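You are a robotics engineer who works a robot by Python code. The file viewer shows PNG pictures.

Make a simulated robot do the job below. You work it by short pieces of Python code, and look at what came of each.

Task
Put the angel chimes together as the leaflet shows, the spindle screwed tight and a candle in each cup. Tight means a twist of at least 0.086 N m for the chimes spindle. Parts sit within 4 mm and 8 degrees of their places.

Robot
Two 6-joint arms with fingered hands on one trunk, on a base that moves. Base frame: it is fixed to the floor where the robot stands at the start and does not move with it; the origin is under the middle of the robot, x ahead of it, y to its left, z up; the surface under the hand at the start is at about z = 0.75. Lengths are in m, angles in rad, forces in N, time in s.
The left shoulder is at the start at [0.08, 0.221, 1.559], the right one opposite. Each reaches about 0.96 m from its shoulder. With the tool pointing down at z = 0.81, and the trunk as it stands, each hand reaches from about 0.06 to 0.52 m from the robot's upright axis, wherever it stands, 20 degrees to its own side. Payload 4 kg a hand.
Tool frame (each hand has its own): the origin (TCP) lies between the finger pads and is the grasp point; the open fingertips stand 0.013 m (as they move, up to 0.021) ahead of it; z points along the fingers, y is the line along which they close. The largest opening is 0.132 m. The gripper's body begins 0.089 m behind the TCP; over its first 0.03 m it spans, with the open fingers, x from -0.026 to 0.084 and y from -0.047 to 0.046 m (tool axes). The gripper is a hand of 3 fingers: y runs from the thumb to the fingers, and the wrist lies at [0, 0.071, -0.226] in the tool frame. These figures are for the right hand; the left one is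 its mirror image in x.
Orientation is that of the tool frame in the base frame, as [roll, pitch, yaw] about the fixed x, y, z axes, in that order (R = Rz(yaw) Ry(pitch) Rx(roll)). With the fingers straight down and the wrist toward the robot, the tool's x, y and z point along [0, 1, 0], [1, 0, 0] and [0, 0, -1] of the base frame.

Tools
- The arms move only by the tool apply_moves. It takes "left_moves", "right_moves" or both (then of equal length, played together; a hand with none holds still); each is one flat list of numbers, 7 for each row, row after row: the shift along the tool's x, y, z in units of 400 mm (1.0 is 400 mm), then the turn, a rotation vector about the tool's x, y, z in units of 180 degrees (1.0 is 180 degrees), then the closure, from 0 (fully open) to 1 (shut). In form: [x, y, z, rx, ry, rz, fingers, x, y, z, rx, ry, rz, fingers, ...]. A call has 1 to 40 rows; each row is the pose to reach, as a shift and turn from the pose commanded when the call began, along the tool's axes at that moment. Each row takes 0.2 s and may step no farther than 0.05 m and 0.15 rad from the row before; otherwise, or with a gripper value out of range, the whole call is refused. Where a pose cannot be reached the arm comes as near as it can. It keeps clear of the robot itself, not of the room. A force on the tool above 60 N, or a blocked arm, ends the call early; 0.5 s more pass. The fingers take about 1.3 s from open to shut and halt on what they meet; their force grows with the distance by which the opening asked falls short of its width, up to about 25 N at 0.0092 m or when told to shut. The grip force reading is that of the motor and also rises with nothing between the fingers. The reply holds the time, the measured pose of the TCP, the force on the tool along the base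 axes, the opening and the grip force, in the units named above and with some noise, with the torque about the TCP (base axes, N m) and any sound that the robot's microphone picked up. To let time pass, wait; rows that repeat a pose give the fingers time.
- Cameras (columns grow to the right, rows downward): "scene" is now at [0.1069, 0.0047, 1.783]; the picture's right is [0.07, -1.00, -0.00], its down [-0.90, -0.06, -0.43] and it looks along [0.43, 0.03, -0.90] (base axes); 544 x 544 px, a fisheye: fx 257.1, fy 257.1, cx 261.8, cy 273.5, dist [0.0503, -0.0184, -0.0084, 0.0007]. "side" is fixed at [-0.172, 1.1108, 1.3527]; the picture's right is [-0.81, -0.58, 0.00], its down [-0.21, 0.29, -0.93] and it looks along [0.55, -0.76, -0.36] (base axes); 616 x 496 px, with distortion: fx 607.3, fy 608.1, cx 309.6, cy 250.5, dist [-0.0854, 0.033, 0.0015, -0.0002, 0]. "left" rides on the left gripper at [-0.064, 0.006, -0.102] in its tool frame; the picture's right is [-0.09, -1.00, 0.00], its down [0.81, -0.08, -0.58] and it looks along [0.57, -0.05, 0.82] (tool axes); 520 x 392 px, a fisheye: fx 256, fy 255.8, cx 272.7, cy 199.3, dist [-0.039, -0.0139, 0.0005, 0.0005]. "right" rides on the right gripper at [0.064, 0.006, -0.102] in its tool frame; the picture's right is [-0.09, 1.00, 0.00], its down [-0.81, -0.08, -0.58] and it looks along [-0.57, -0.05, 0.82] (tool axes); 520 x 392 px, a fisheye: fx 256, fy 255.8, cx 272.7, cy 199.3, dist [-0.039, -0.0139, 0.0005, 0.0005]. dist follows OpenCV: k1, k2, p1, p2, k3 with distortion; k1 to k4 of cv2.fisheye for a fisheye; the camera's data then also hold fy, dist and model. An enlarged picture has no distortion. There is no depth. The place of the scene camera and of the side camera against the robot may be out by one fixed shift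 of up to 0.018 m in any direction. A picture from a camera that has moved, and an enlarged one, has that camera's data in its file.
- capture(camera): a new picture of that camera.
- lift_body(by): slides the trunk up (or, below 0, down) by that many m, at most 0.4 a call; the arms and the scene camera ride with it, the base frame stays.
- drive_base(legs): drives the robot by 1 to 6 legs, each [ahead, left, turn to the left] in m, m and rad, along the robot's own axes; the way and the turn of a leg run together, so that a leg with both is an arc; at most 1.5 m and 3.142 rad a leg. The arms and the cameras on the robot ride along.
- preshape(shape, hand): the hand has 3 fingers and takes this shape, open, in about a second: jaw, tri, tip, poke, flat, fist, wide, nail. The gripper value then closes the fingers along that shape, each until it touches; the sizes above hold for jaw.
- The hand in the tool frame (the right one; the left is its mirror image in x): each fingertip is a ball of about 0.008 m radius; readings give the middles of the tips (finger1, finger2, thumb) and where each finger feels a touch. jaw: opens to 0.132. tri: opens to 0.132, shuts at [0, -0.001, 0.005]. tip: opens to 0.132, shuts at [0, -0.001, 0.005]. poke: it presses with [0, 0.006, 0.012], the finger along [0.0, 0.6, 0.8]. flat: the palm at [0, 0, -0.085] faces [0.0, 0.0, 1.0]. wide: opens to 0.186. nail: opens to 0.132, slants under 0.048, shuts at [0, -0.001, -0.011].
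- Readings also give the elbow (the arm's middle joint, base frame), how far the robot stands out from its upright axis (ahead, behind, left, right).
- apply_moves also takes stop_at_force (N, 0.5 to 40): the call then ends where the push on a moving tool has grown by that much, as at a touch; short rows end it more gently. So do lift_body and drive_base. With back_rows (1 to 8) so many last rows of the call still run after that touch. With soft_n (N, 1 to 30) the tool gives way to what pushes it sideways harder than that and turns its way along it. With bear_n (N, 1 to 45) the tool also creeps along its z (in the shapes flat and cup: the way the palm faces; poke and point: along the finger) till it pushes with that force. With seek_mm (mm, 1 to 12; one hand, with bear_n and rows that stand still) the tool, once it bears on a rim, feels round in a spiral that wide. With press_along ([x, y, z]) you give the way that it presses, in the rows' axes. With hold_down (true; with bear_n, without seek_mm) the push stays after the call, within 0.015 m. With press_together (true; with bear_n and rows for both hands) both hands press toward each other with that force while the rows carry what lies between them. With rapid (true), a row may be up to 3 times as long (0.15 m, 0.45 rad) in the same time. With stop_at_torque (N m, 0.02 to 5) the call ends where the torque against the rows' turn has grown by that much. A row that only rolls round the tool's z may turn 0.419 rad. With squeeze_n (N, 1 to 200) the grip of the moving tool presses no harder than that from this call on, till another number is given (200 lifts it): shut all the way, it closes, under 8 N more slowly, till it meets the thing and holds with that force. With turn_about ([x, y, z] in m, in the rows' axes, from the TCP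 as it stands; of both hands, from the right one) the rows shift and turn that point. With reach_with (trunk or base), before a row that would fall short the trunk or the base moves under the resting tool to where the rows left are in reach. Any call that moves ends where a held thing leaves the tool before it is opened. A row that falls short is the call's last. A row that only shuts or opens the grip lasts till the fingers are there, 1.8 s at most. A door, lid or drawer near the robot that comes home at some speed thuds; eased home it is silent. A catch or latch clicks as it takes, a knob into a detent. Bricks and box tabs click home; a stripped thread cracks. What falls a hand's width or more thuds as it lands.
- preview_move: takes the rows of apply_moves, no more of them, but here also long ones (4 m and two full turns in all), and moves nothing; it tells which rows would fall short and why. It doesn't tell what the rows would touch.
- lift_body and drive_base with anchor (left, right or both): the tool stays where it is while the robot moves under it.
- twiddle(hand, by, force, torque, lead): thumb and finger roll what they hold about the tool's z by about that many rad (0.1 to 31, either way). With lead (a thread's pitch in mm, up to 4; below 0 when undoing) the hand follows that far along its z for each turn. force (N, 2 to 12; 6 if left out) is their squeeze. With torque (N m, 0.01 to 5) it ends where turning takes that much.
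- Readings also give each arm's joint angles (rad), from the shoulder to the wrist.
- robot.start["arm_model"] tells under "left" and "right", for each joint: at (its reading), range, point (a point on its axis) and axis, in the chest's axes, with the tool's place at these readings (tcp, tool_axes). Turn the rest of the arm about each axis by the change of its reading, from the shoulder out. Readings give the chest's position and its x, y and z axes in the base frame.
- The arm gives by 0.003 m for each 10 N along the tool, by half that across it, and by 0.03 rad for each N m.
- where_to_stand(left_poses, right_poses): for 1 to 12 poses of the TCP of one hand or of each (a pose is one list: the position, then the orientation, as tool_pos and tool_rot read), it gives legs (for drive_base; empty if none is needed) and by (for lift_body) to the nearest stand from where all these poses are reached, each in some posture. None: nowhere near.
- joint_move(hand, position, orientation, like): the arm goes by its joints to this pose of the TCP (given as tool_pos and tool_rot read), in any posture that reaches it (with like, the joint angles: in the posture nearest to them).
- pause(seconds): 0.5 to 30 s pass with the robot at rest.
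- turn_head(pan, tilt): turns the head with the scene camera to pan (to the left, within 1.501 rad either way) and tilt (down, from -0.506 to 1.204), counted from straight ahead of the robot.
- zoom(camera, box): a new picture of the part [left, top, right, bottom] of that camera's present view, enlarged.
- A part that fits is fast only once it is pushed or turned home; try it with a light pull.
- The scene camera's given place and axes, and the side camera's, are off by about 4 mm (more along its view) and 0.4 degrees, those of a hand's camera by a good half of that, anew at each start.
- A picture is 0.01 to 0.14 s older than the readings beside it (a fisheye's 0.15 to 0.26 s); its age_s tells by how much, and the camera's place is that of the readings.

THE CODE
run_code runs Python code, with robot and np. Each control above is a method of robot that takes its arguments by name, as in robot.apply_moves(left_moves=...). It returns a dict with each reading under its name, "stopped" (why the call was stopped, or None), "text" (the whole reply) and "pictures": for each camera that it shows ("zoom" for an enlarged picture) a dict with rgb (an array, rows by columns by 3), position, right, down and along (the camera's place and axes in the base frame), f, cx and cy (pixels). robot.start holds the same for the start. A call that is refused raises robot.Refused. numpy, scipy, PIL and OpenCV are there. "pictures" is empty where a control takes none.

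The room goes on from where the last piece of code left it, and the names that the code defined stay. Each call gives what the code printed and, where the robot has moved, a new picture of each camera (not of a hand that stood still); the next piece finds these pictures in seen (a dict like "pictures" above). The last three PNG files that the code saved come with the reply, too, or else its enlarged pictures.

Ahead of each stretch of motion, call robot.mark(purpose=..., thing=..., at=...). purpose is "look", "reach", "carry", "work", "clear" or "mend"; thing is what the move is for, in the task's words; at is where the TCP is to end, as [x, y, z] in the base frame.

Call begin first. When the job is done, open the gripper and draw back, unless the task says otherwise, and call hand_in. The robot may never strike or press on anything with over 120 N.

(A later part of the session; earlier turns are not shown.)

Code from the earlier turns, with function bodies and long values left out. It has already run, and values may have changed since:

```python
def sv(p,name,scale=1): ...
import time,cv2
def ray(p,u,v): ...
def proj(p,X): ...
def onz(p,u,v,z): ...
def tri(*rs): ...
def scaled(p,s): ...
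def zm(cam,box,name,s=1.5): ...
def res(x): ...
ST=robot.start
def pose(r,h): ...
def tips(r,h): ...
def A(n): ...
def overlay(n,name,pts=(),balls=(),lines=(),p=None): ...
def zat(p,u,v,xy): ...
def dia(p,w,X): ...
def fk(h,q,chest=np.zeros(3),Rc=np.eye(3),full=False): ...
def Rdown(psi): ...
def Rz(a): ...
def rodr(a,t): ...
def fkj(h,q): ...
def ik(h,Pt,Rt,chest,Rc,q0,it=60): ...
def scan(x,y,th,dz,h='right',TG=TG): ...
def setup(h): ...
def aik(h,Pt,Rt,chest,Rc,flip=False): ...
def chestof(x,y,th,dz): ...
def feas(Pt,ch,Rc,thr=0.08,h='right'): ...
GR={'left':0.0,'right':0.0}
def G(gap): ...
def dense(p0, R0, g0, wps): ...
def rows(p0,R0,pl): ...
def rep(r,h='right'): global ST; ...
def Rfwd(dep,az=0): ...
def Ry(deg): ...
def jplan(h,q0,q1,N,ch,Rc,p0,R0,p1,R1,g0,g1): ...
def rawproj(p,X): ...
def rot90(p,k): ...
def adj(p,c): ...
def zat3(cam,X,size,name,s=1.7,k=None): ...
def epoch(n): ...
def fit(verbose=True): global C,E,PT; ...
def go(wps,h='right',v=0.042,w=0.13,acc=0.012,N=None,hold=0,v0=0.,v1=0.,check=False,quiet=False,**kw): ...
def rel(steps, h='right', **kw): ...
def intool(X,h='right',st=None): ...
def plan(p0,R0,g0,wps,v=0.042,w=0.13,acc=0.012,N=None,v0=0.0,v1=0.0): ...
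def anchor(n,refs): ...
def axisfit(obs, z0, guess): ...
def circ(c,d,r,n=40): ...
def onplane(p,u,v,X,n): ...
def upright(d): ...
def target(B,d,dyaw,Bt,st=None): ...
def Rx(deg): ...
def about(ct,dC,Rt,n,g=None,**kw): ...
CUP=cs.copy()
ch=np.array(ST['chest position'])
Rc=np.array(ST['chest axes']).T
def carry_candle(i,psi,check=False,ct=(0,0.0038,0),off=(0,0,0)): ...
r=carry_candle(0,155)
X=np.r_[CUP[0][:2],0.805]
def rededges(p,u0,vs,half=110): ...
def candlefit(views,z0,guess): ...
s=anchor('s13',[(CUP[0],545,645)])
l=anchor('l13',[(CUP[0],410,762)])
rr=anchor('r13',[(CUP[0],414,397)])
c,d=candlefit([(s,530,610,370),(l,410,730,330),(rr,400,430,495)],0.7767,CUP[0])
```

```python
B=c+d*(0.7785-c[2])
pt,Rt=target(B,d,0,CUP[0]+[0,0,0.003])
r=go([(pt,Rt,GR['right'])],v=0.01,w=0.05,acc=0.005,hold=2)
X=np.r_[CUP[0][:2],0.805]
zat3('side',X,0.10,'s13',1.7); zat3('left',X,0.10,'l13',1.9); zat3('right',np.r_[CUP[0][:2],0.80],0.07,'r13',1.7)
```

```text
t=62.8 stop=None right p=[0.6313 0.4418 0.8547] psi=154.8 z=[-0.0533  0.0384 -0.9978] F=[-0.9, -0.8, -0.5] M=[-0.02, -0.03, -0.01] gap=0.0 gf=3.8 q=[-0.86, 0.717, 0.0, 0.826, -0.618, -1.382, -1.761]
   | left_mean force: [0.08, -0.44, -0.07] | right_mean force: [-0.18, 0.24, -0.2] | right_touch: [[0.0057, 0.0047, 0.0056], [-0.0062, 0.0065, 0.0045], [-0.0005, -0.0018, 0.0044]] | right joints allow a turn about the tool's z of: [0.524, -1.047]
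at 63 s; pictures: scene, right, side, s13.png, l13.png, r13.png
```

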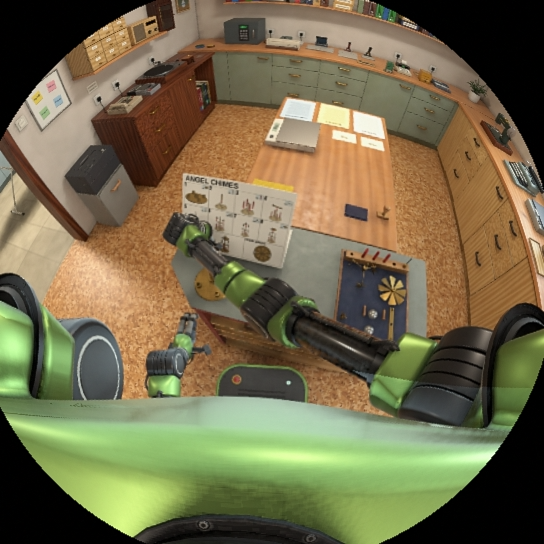

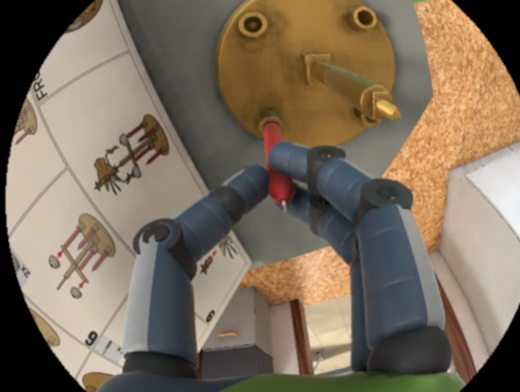

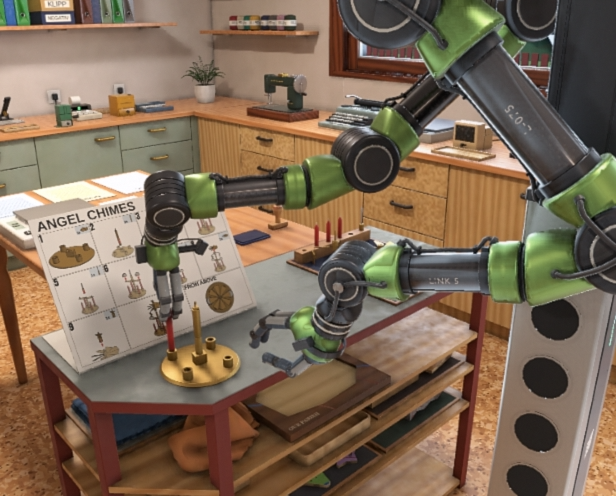

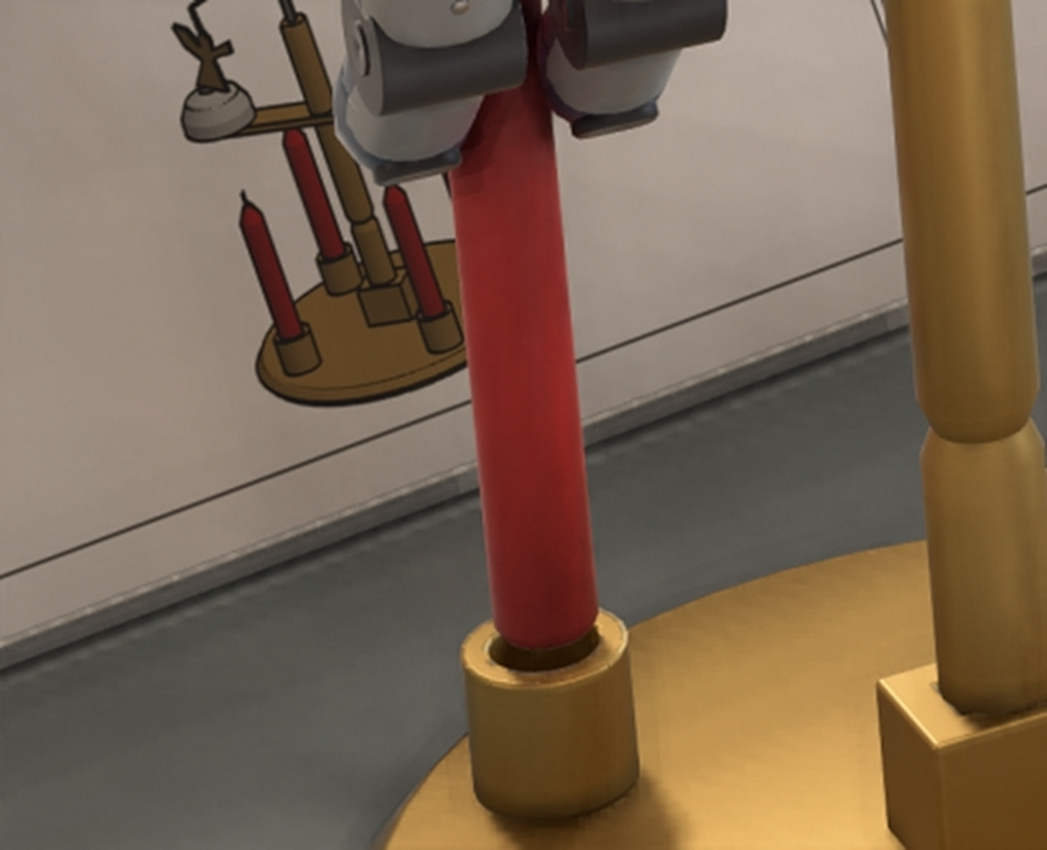

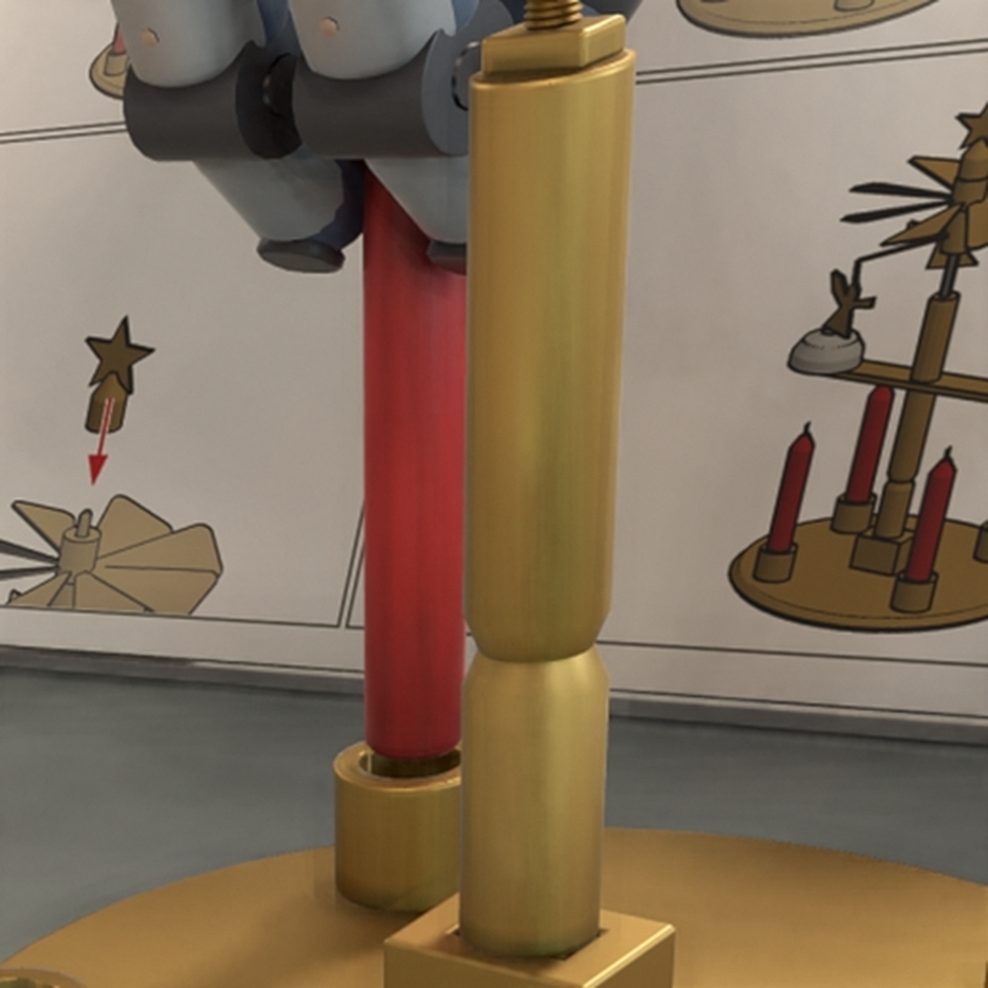

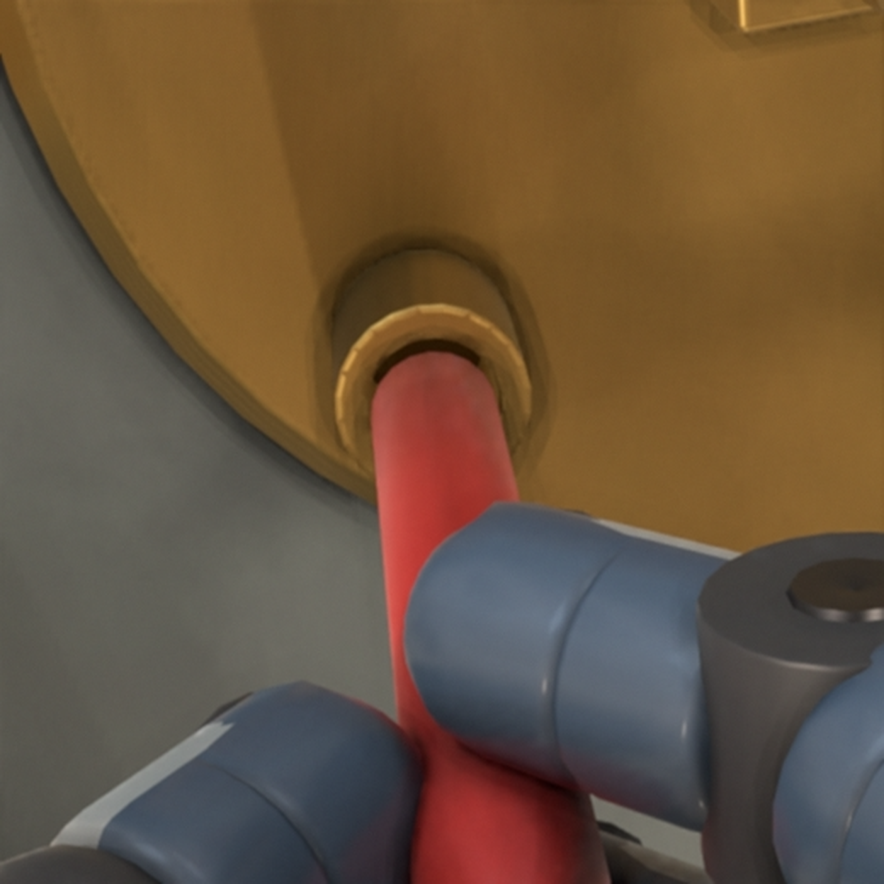

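```python
z0=pose(ST,'right')[0][2]
r=rel([(0,0,-0.002*i,0,GR['right']) for i in range(1,15)],stop_at_force=3); print(r['right_fingertips'],'down',z0-pose(ST,'right')[0][2])
zat3('side',X,0.10,'s13',1.5)
```

```text
t=65.9 stop=stopped in row 13 (right hand): the force on the tool changed by as much as was asked; the commanded pose now lies on the row's line, as far along as the tool got right p=[0.6317 0.4411 0.8354] psi=154.8 z=[-0.0533  0.0384 -0.9978] F=[-1.1, 0.0, 0.5] M=[-0.02, 0.03, -0.02] gap=0.0 gf=4.2 q=[-0.86, 0.733, 0.0, 0.735, -0.628, -1.321, -1.716]
   | right_touch: [[0.0059, 0.0056, 0.0048], [-0.0066, 0.0069, 0.0046], [0.0009, -0.0016, 0.0049]] | right joints allow a turn about the tool's z of: [0.349, -1.047] | stopped in row 13 (right hand): the force on the tool changed by as much as was asked; the commanded pose now lies on the row's line, as far along as the tool got
[[0.0116, 0.0068, 0.0048], [-0.0128, 0.0084, 0.0056], [0.0004, -0.0079, 0.0039]] down 0.019299999999999984
at 66 s; pictures: scene, right, side, s13.png
```

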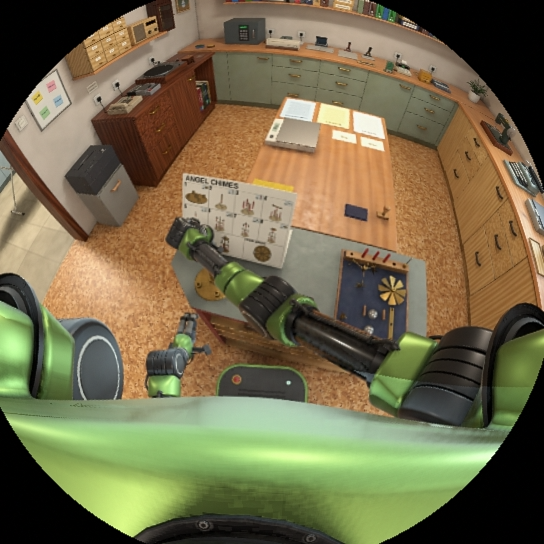

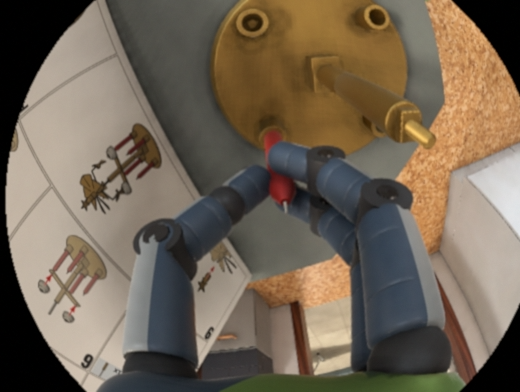

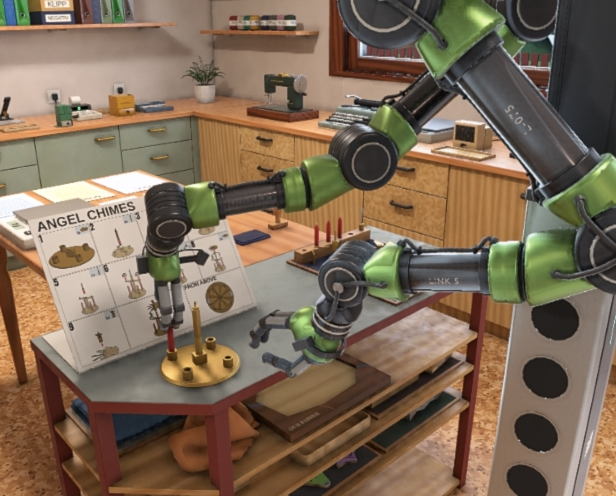

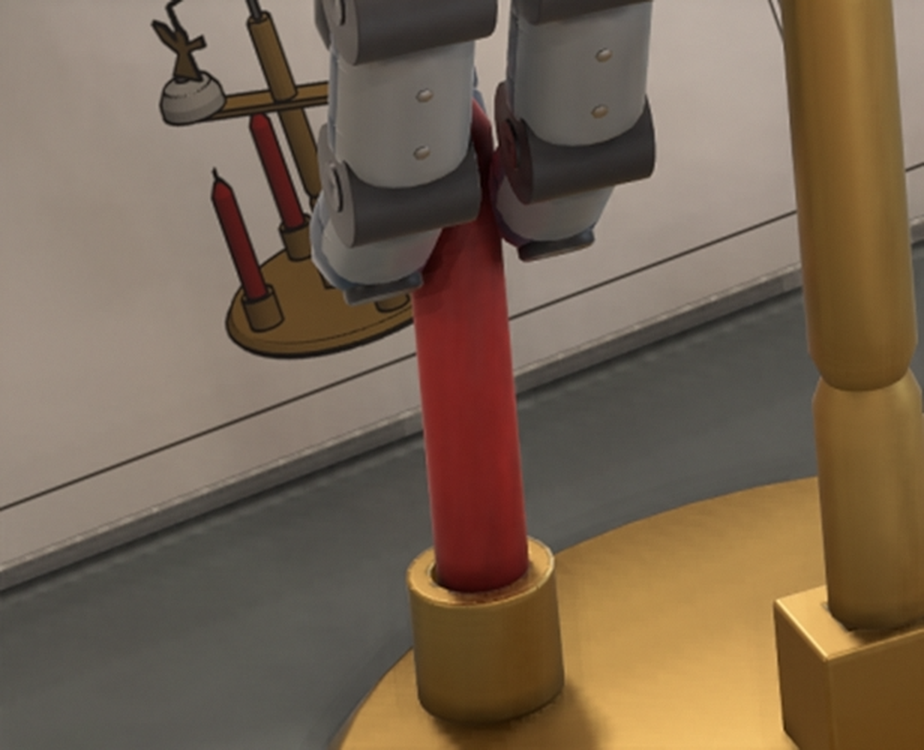

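```python
robot.mark(purpose='clear',thing='candle',at=[0.632,0.441,0.91])
r=rel([(0,0,0,0,G(0.014))]); print(r['right_fingertips'])
zat3('right',np.r_[CUP[0][:2],0.83],0.07,'r13',1.4)
```

```text
t=67.2 stop=None right p=[0.6307 0.4414 0.8358] psi=154.8 z=[-0.0533  0.0384 -0.9978] F=[0.1, 0.8, 0.7] M=[0.02, 0.0, 0.02] gap=0.0157 gf=0.0 q=[-0.86, 0.73, 0.0, 0.742, -0.627, -1.325, -1.719]
   | left_mean force: [-0.09, 0.4, -0.22] | right_mean force: [0.4, 0.06, 0.01] | right joints allow a turn about the tool's z of: [0.349, -1.047]
[[0.012, 0.016, 0.005], [-0.0121, 0.0164, 0.0051], [0.0, -0.0169, 0.0038]]
at 67 s; pictures: scene, right, side, r13.png
```

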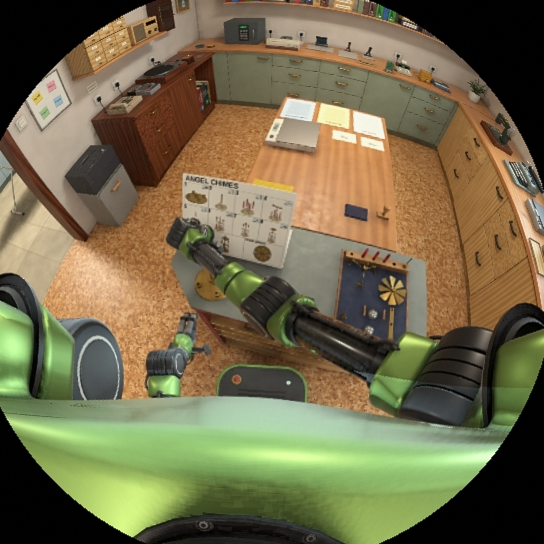

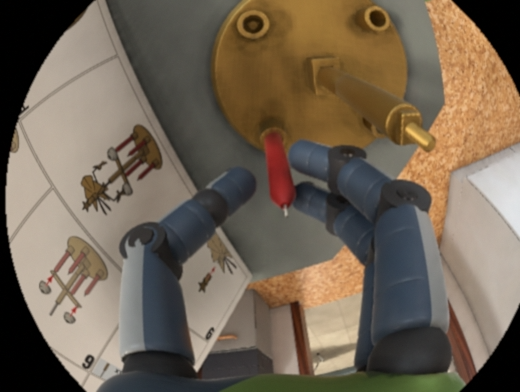

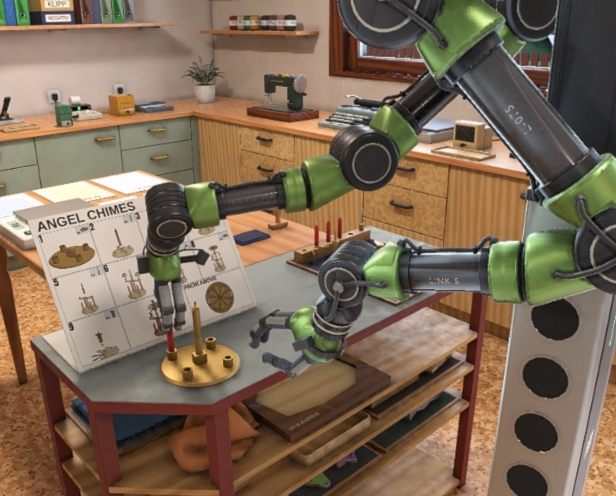

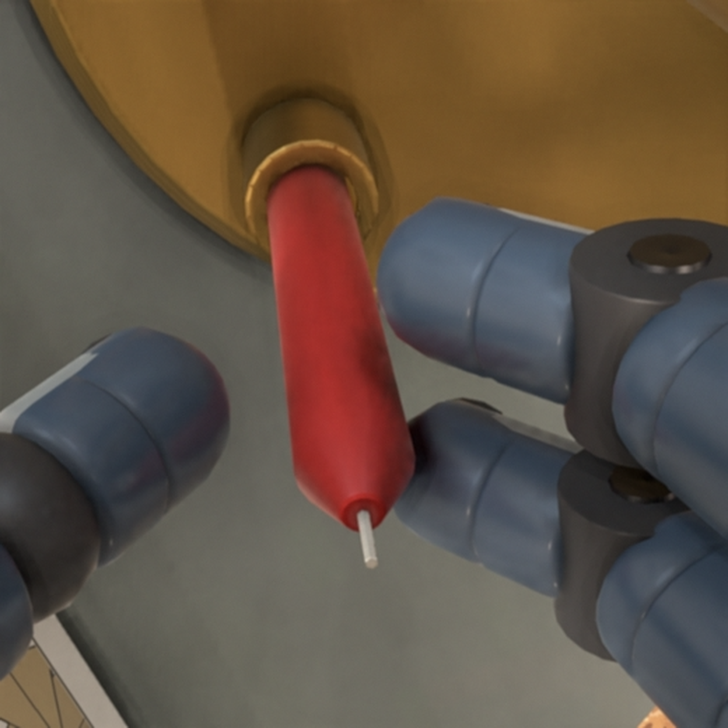

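```python
def reach_candle(xy,psi,bias=(0.002,0.002,-0.002),check=False):
    p,R=pose(ST,'right'); Rg=Rdown(psi); pg=np.r_[xy,0.836]-Rg@[0,0.003,0]+bias; g=G(0.028); ps0=np.degrees(np.arctan2(R[1,1],R[0,1]))%360
    W=[(np.r_[p[:2],0.865],R,GR['right'],0),(np.r_[p[:2],0.925],Rdown(ps0),GR['right'],0.03),(np.array([0.60,0.14,0.915]),Rdown(ps0+0.4*(psi-ps0)),g,0.1),(np.r_[pg[:2],0.905],Rg,g,0.035),(pg,Rg,g)]
    if not check: robot.mark(purpose='reach',thing='candle',at=[float(x) for x in pg])
    r=go(W,v0=(0.02,0.014),v1=(0.02,0.014),hold=2,check=check)
    if not check:
        print('miss',pose(ST,'right')[0]-pg); zat3('right',np.r_[xy,0.835],0.07,'r12',1.7)
    return r
cxy=np.array([0.7111,-0.1503]); r=reach_candle(cxy,135)
```

```text
t=72.9 stop=None right p=[ 0.7174 -0.1517  0.8339] psi=135.4 z=[ 0.0047 -0.0032 -1.    ] F=[0.5, 0.6, -0.1] M=[-0.02, -0.02, 0.0] gap=0.0274 gf=0.1 q=[0.194, 0.312, 0.0, 1.41, -0.408, -1.14, -2.492]
   | left_mean force: [-0.14, 0.24, 0.06] | right_mean force: [0.34, -0.01, 0.27] | right joints allow a turn about the tool's z of: [1.745, -0.349]
miss [ 0.0022 -0.0013 -0.0001]
at 73 s; pictures: scene, right, side, r12.png
```

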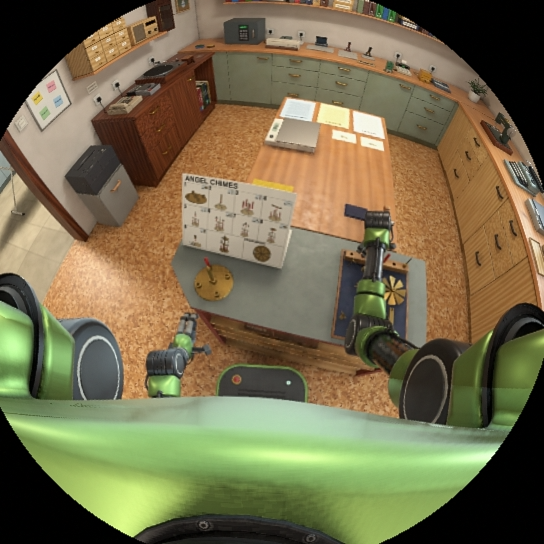

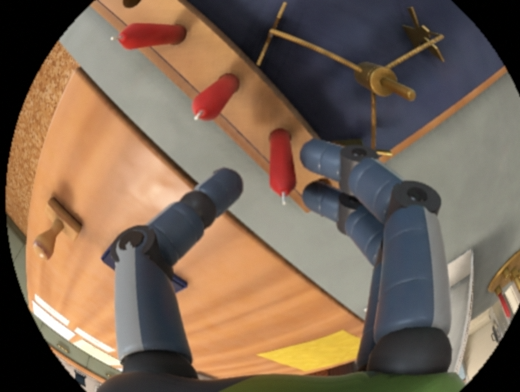

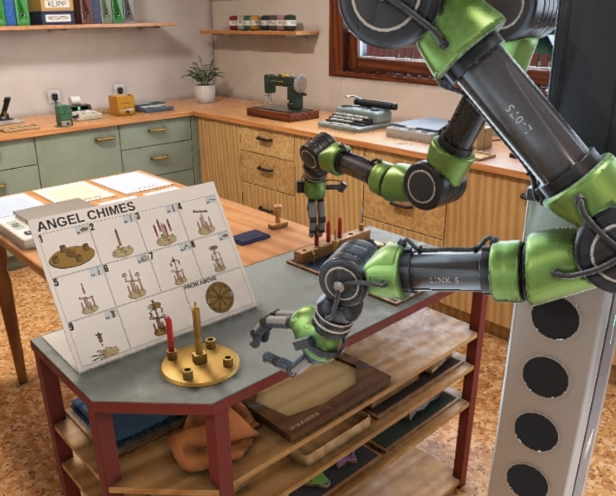

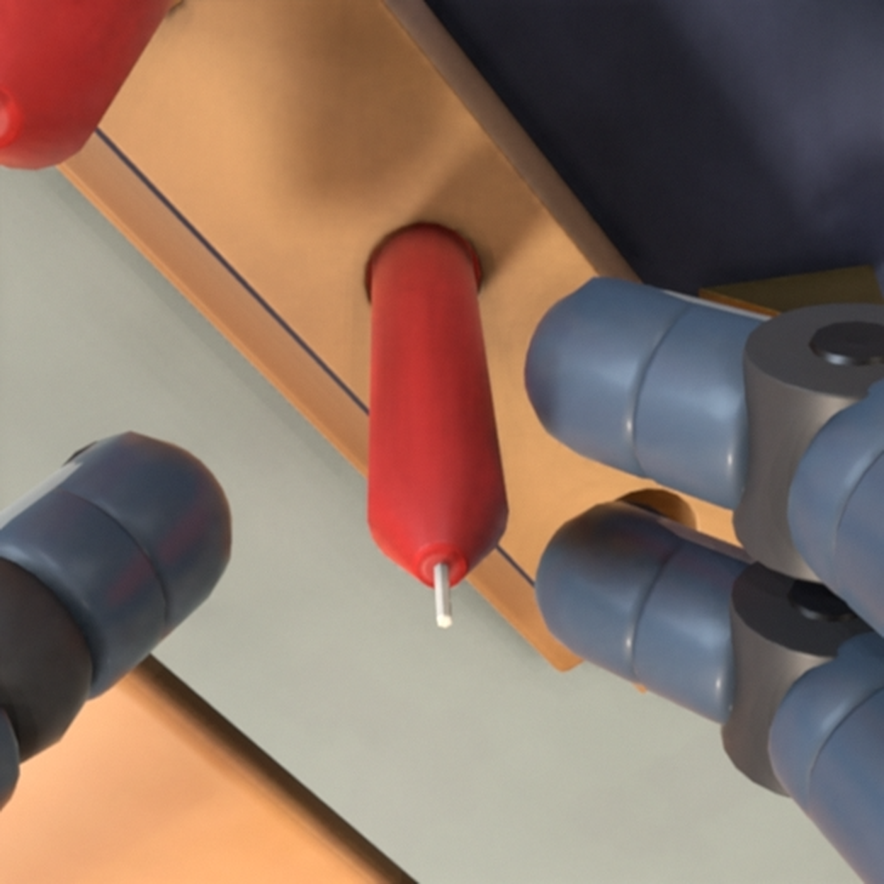

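```python
def grip_candle(top,foot):
    rr=A('r12'); X=onz(rr,*top,0.8567); X2=onz(rr,*foot,0.790); Xg=X2+(X-X2)*(0.831-0.79)/(0.8567-0.79); d=intool(Xg); print(X,X2,d)
    p,R=pose(ST,'right'); sh=R@np.array([d[0],d[1]-0.0045,0]); dz=0.836-p[2]; print(sh)
    r=rel([(sh[0],sh[1],dz,0,G(0.02)),(sh[0],sh[1],dz,0,G(0.002))],squeeze_n=3.5); print(r['right_fingertips'])
    t=r.get('right_touch'); return t
def look_candle(i):
    X=np.r_[CUP[i][:2],0.805]
    zat3('side',X,0.10,'s13',1.7); zat3('left',X,0.10,'l13',1.9); zat3('right',np.r_[CUP[i][:2],0.80],0.07,'r13',1.7)
t=grip_candle((444,621),(424,276)); print(type(t),t)
if t is not None and '-]' not in str(t) and ST['right_gripper_force']>2:
    r=carry_candle(1,175,ct=(0,0.002,0),off=np.array([0,-0.001,0.003])); print(r['right_fingertips']); look_candle(1)
```

```text
[ 0.7117 -0.1495  0.8567] [ 0.7113 -0.1497  0.79  ] [0.0026 0.0057 0.0029]
[-0.0027 -0.001  -0.    ]
t=74.7 stop=None right p=[ 0.7163 -0.1489  0.8356] psi=135.5 z=[ 0.0047 -0.0032 -1.    ] F=[-0.5, 0.2, -0.4] M=[0.03, 0.02, -0.03] gap=0.0029 gf=3.0 q=[0.194, 0.304, 0.0, 1.428, -0.407, -1.148, -2.496]
   | right_touch: [[0.0076, 0.006, 0.0056], -, [0.0019, -0.0042, 0.004]] | right joints allow a turn about the tool's z of: [1.745, -0.349]
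[[0.0121, 0.0104, 0.0056], [-0.0116, 0.0059, 0.0036], [0.0002, -0.0115, 0.0037]]
<class 'list'> [[0.0076, 0.006, 0.0056], None, [0.0019, -0.0042, 0.004]]
t=80.3 stop=None right p=[0.6019 0.3683 0.8641] psi=174.9 z=[-0.0032  0.0043 -1.    ] F=[-0.8, 0.1, 1.0] M=[-0.02, 0.01, 0.02] gap=0.0029 gf=2.9 q=[-0.82, 0.382, 0.0, 1.395, -0.546, -1.34, -2.215]
   | left_mean force: [0.1, 0.27, -0.11] | right_mean force: [-0.05, -0.19, -0.15] | right_touch: [[0.0084, 0.0047, 0.0053], -, [0.0018, -0.0043, 0.0041]] | right joints allow a turn about the tool's z of: [1.222, -0.698]
[[0.0113, 0.0106, 0.0053], [-0.0119, 0.0055, 0.0038], [0.0002, -0.0115, 0.0037]]
at 80 s; pictures: scene, right, side, s13.png, l13.png, r13.png
```

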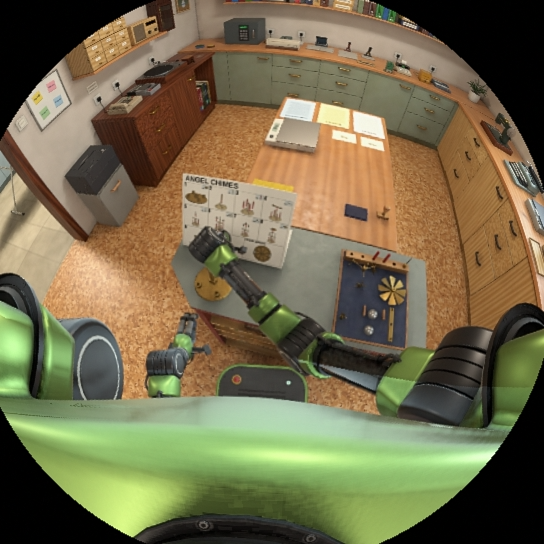

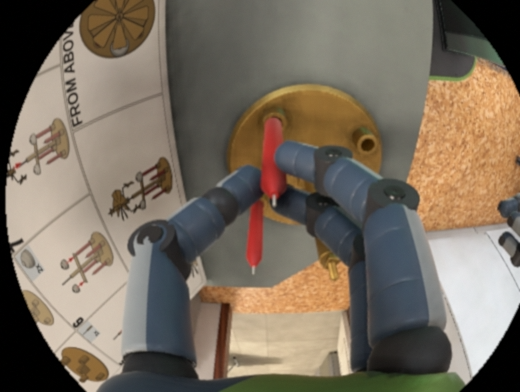

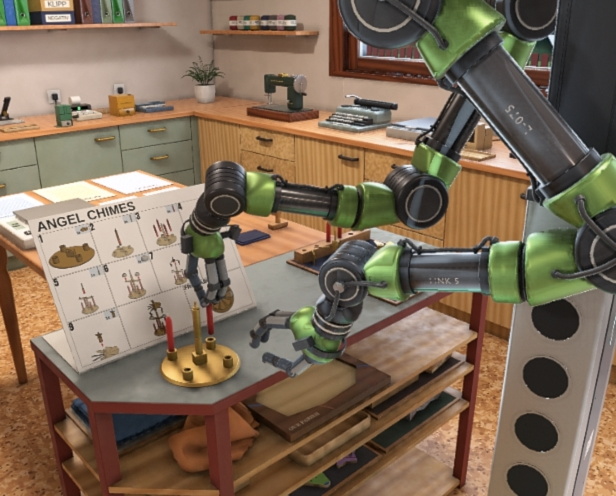

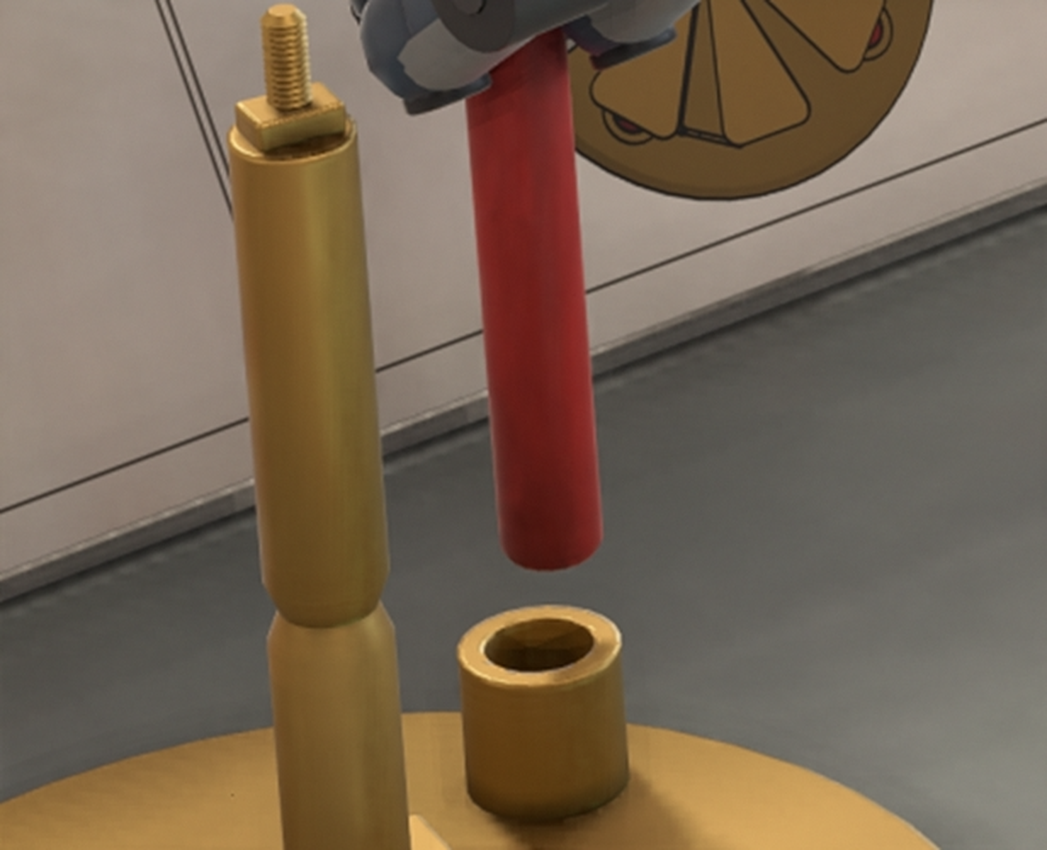

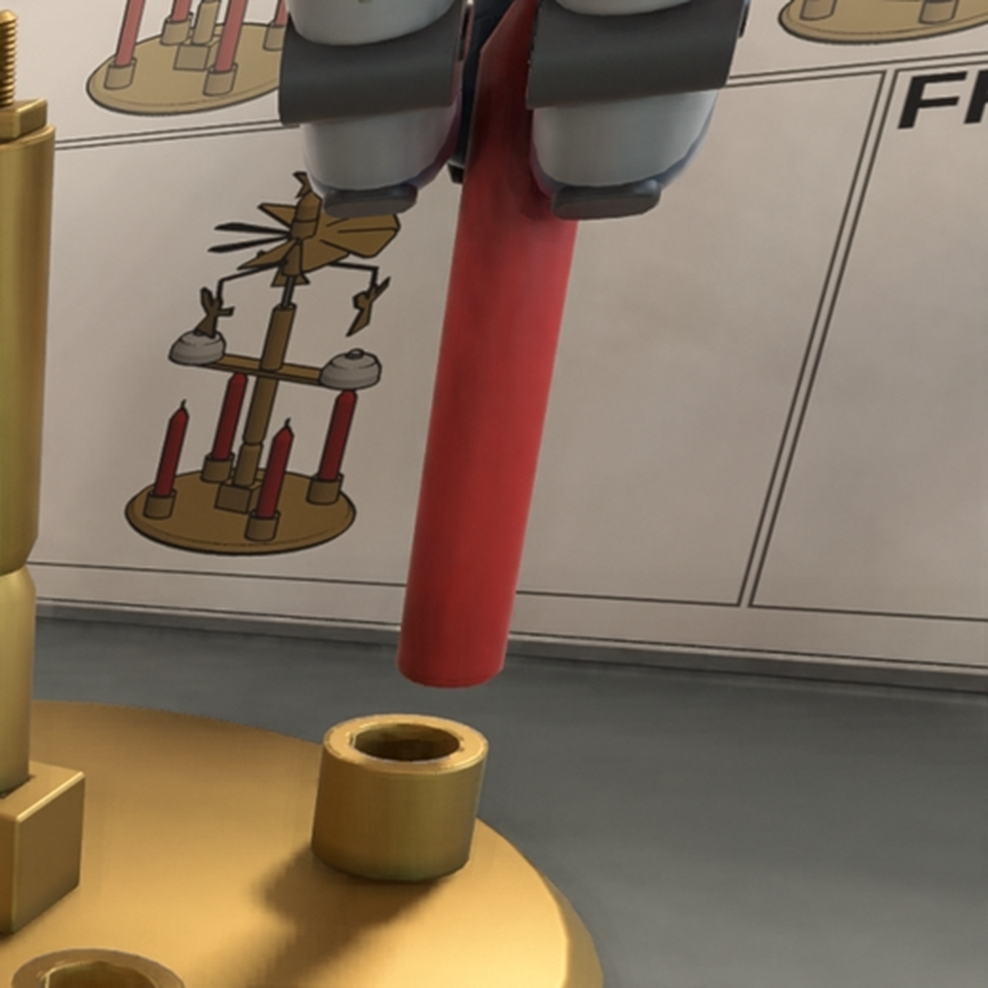

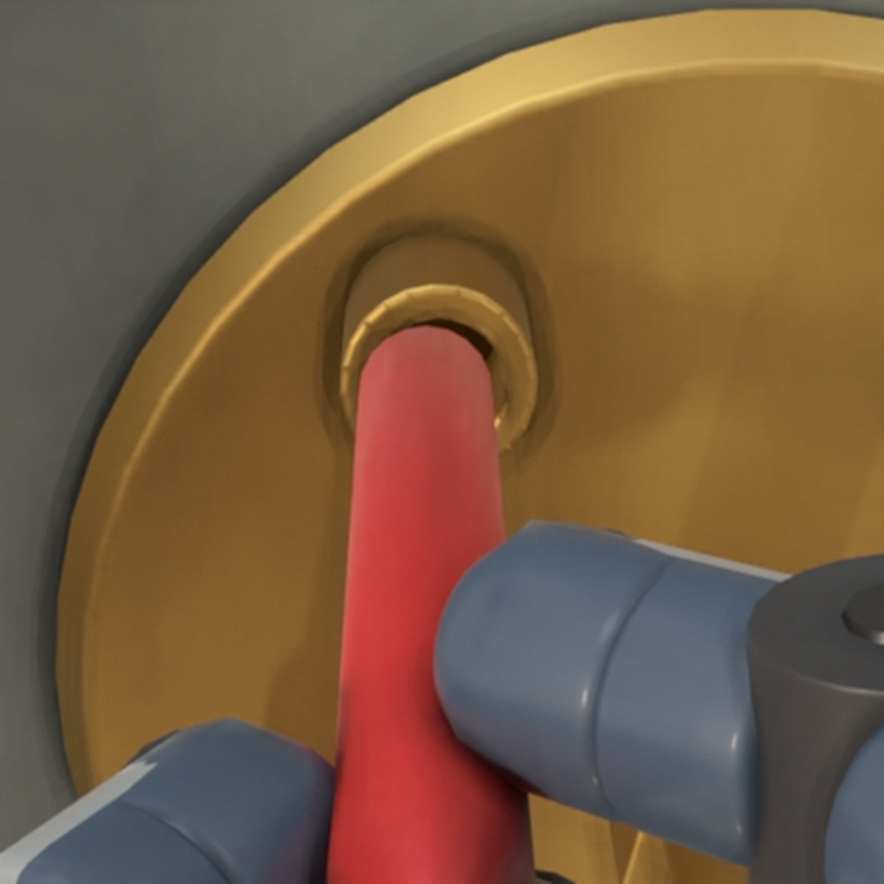

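```python
def align_candle(i,cs,cl,cr,views,bottom,gap=0.003):
    s=anchor('s13',[(CUP[i],*cs)]); l=anchor('l13',[(CUP[i],*cl)]); rr=anchor('r13',[(CUP[i],*cr)]); cm=dict(s=s,l=l,r=rr)
    c,d=candlefit([(cm[k],*v) for k,v in views.items()],0.7767,CUP[i])
    zb=np.mean([zat(cm[k],*uv,c+d*0.008)[0] for k,uv in bottom.items()]); B=c+d*(zb-c[2]); print('foot-cup',B-CUP[i],d,'tilt',np.degrees(np.arccos(d[2])))
    return B,d
B,d=align_candle(1,(540,644),(406,740),(439,380),dict(s=(551,525,130),l=(455,650,260),r=(426,400,500)),dict(s=(553,545),l=(450,672)))
pt,Rt=target(B,d,0,CUP[1]+[0,0,0.003])
r=go([(pt,Rt,GR['right'])],v=0.01,w=0.05,acc=0.005,hold=2); look_candle(1)
```

```text
s13 anchor mm 0.32
l13 anchor mm 1.13
r13 anchor mm 0.53
side [ 97.  97.  99. 100. 101. 102. 102.]
left [102. 105. 108. 110. 112. 115. 117.]
right [134. 135. 137. 139. 141. 144. 147.]
axis res mm [ 0.19  0.21  0.13  0.06  0.03  0.03  0.1  -0.14 -0.15 -0.13 -0.09 -0.06 -0.04 -0.01 -0.    0.04  0.05  0.08  0.08  0.13  0.12]
foot-cup [ 0.0009 -0.0037  0.0108] [0.0012 0.0089 1.    ] tilt 0.5151516577126981
t=81.3 stop=None right p=[0.5984 0.3709 0.8551] psi=174.7 z=[-0.0046  0.0115 -0.9999] F=[-0.1, 0.1, 0.1] M=[0.02, 0.0, -0.01] gap=0.0029 gf=4.0 q=[-0.824, 0.377, 0.0, 1.377, -0.546, -1.319, -2.197]
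   | left_mean force: [-0.31, -0.22, 0.54] | right_mean force: [0.0, -0.23, 0.01] | right_touch: [[0.0078, 0.0047, 0.0055], -, [0.0022, -0.0038, 0.0035]] | right joints allow a turn about the tool's z of: [1.396, -0.698]
at 81 s; pictures: scene, right, side, s13.png, l13.png, r13.png
```

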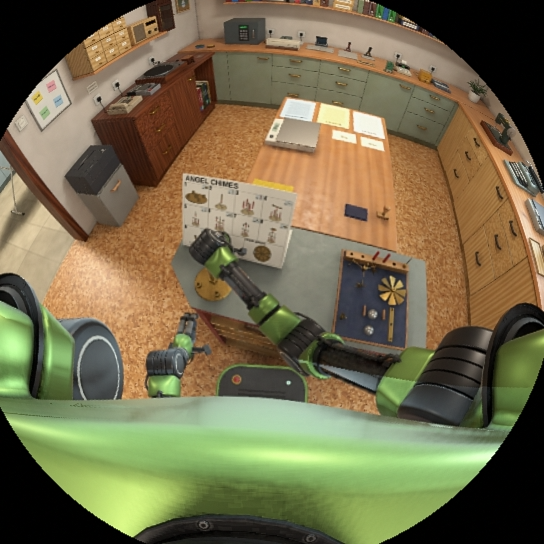

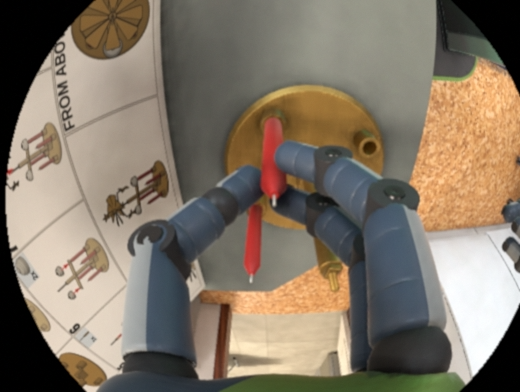

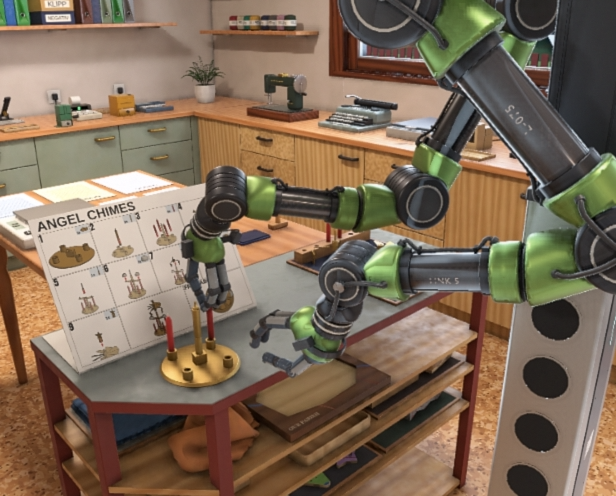

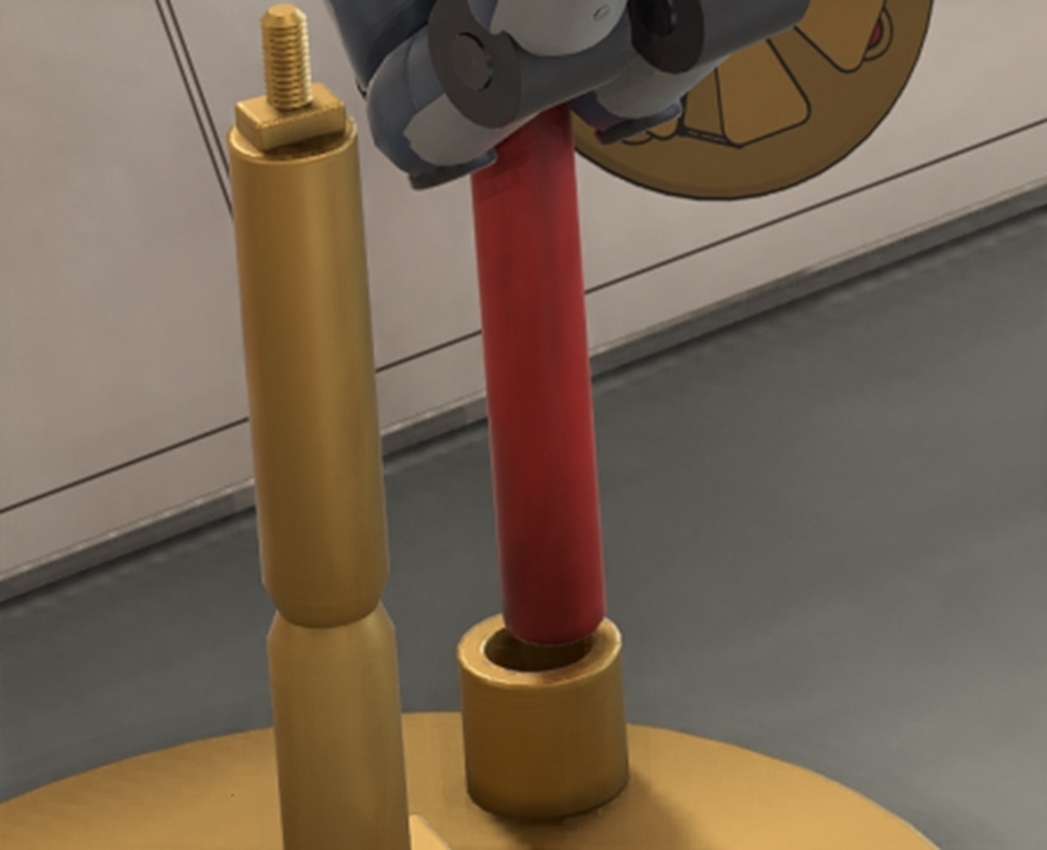

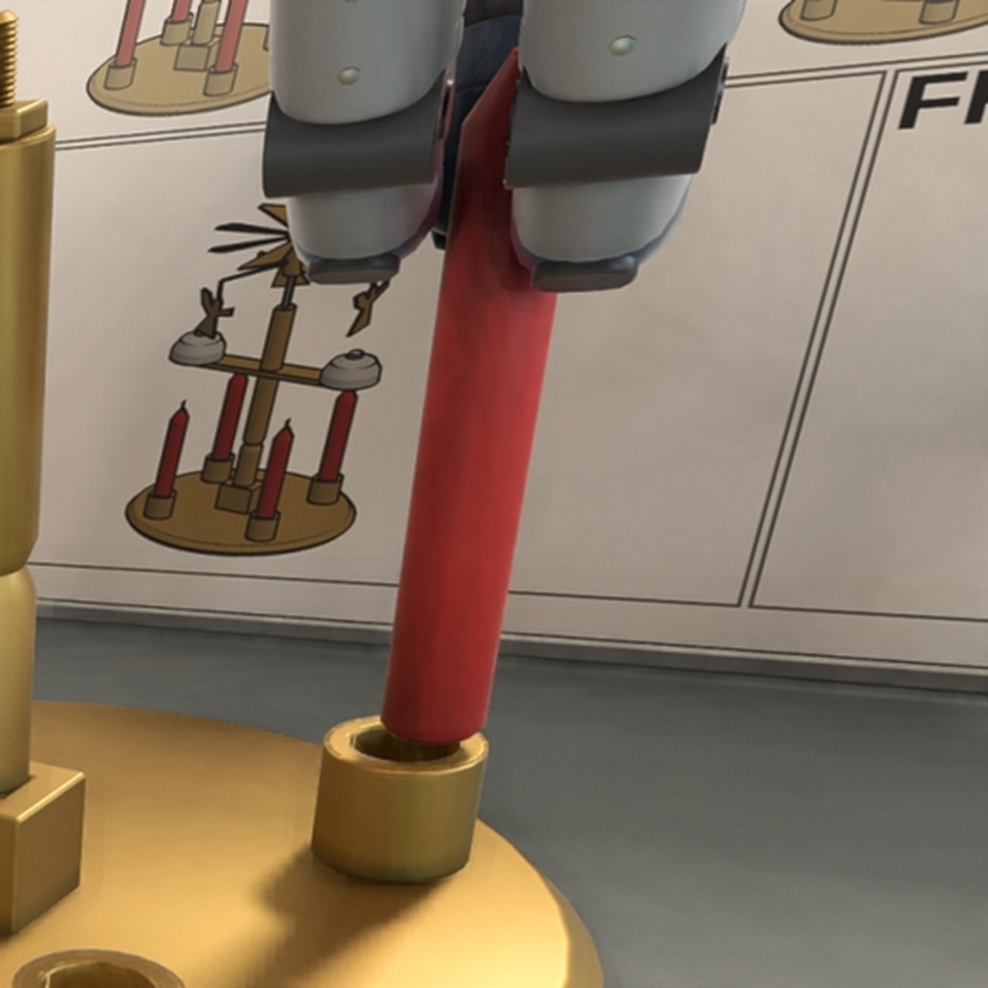

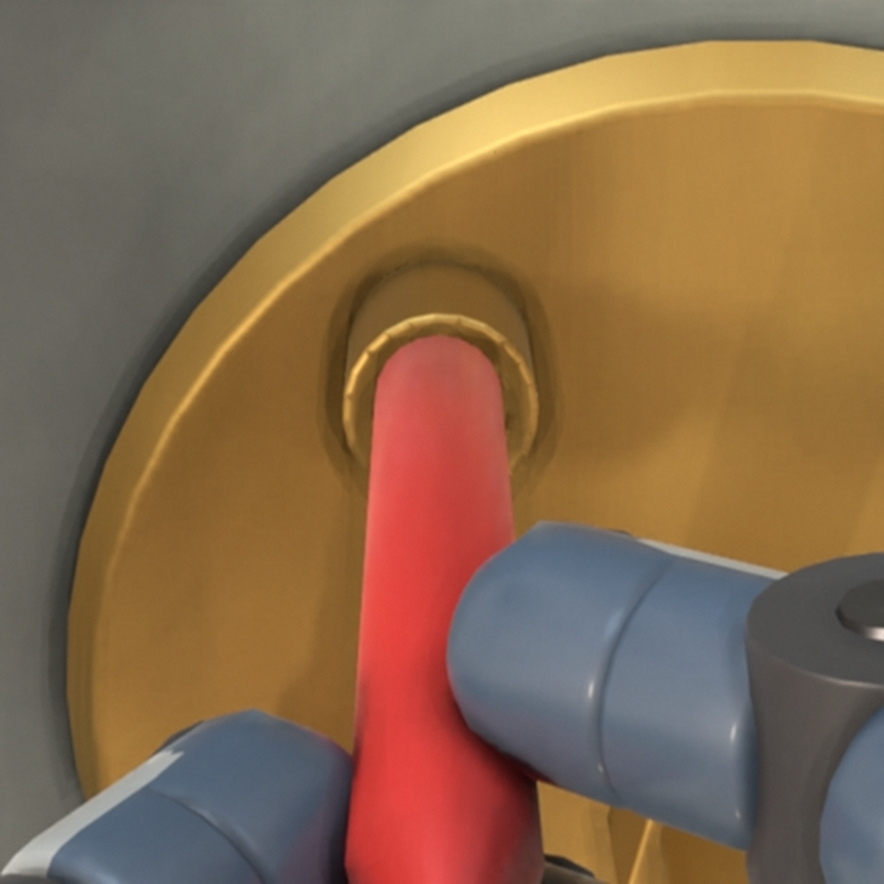

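```python
B,d=align_candle(1,(540,644),(406,741),(441,409),dict(s=(553,590,200),l=(437,700,330),r=(439,410,500)),dict(s=(555,619),l=(434,727)))
e=CUP[1]-B
r=rel([(e[0],e[1],0,0,GR['right'])]*3); look_candle(1)
```

```text
s13 anchor mm 0.32
l13 anchor mm 1.19
r13 anchor mm 2.12
side [ 96.  98.  98. 101. 101. 101. 102.]
left [101. 103. 106. 108. 111. 113. 115.]
right [128. 130. 131. 134. 135. 137. 139.]
axis res mm [ 0.05  0.06  0.11  0.01 -0.    0.02  0.05 -0.02 -0.06 -0.07 -0.06 -0.04  0.01 -0.    0.01 -0.03  0.01  0.03  0.06  0.07  0.05]
foot-cup [-0.0001 -0.0028  0.0023] [0.0028 0.0066 1.    ] tilt 0.409842104376095
t=82.2 stop=None right p=[0.5994 0.374  0.8554] psi=174.7 z=[-0.0046  0.0115 -0.9999] F=[0.7, 0.1, 1.0] M=[-0.02, 0.03, -0.02] gap=0.0029 gf=3.6 q=[-0.826, 0.382, 0.0, 1.368, -0.546, -1.318, -2.194]
   | left_mean force: [0.04, -0.01, -0.01] | right_mean force: [-0.28, -0.15, -0.12] | right_touch: [[0.0076, 0.0046, 0.006], -, [0.0022, -0.0037, 0.0046]] | right joints allow a turn about the tool's z of: [1.396, -0.698]
at 82 s; pictures: scene, side, s13.png, l13.png, r13.png
```

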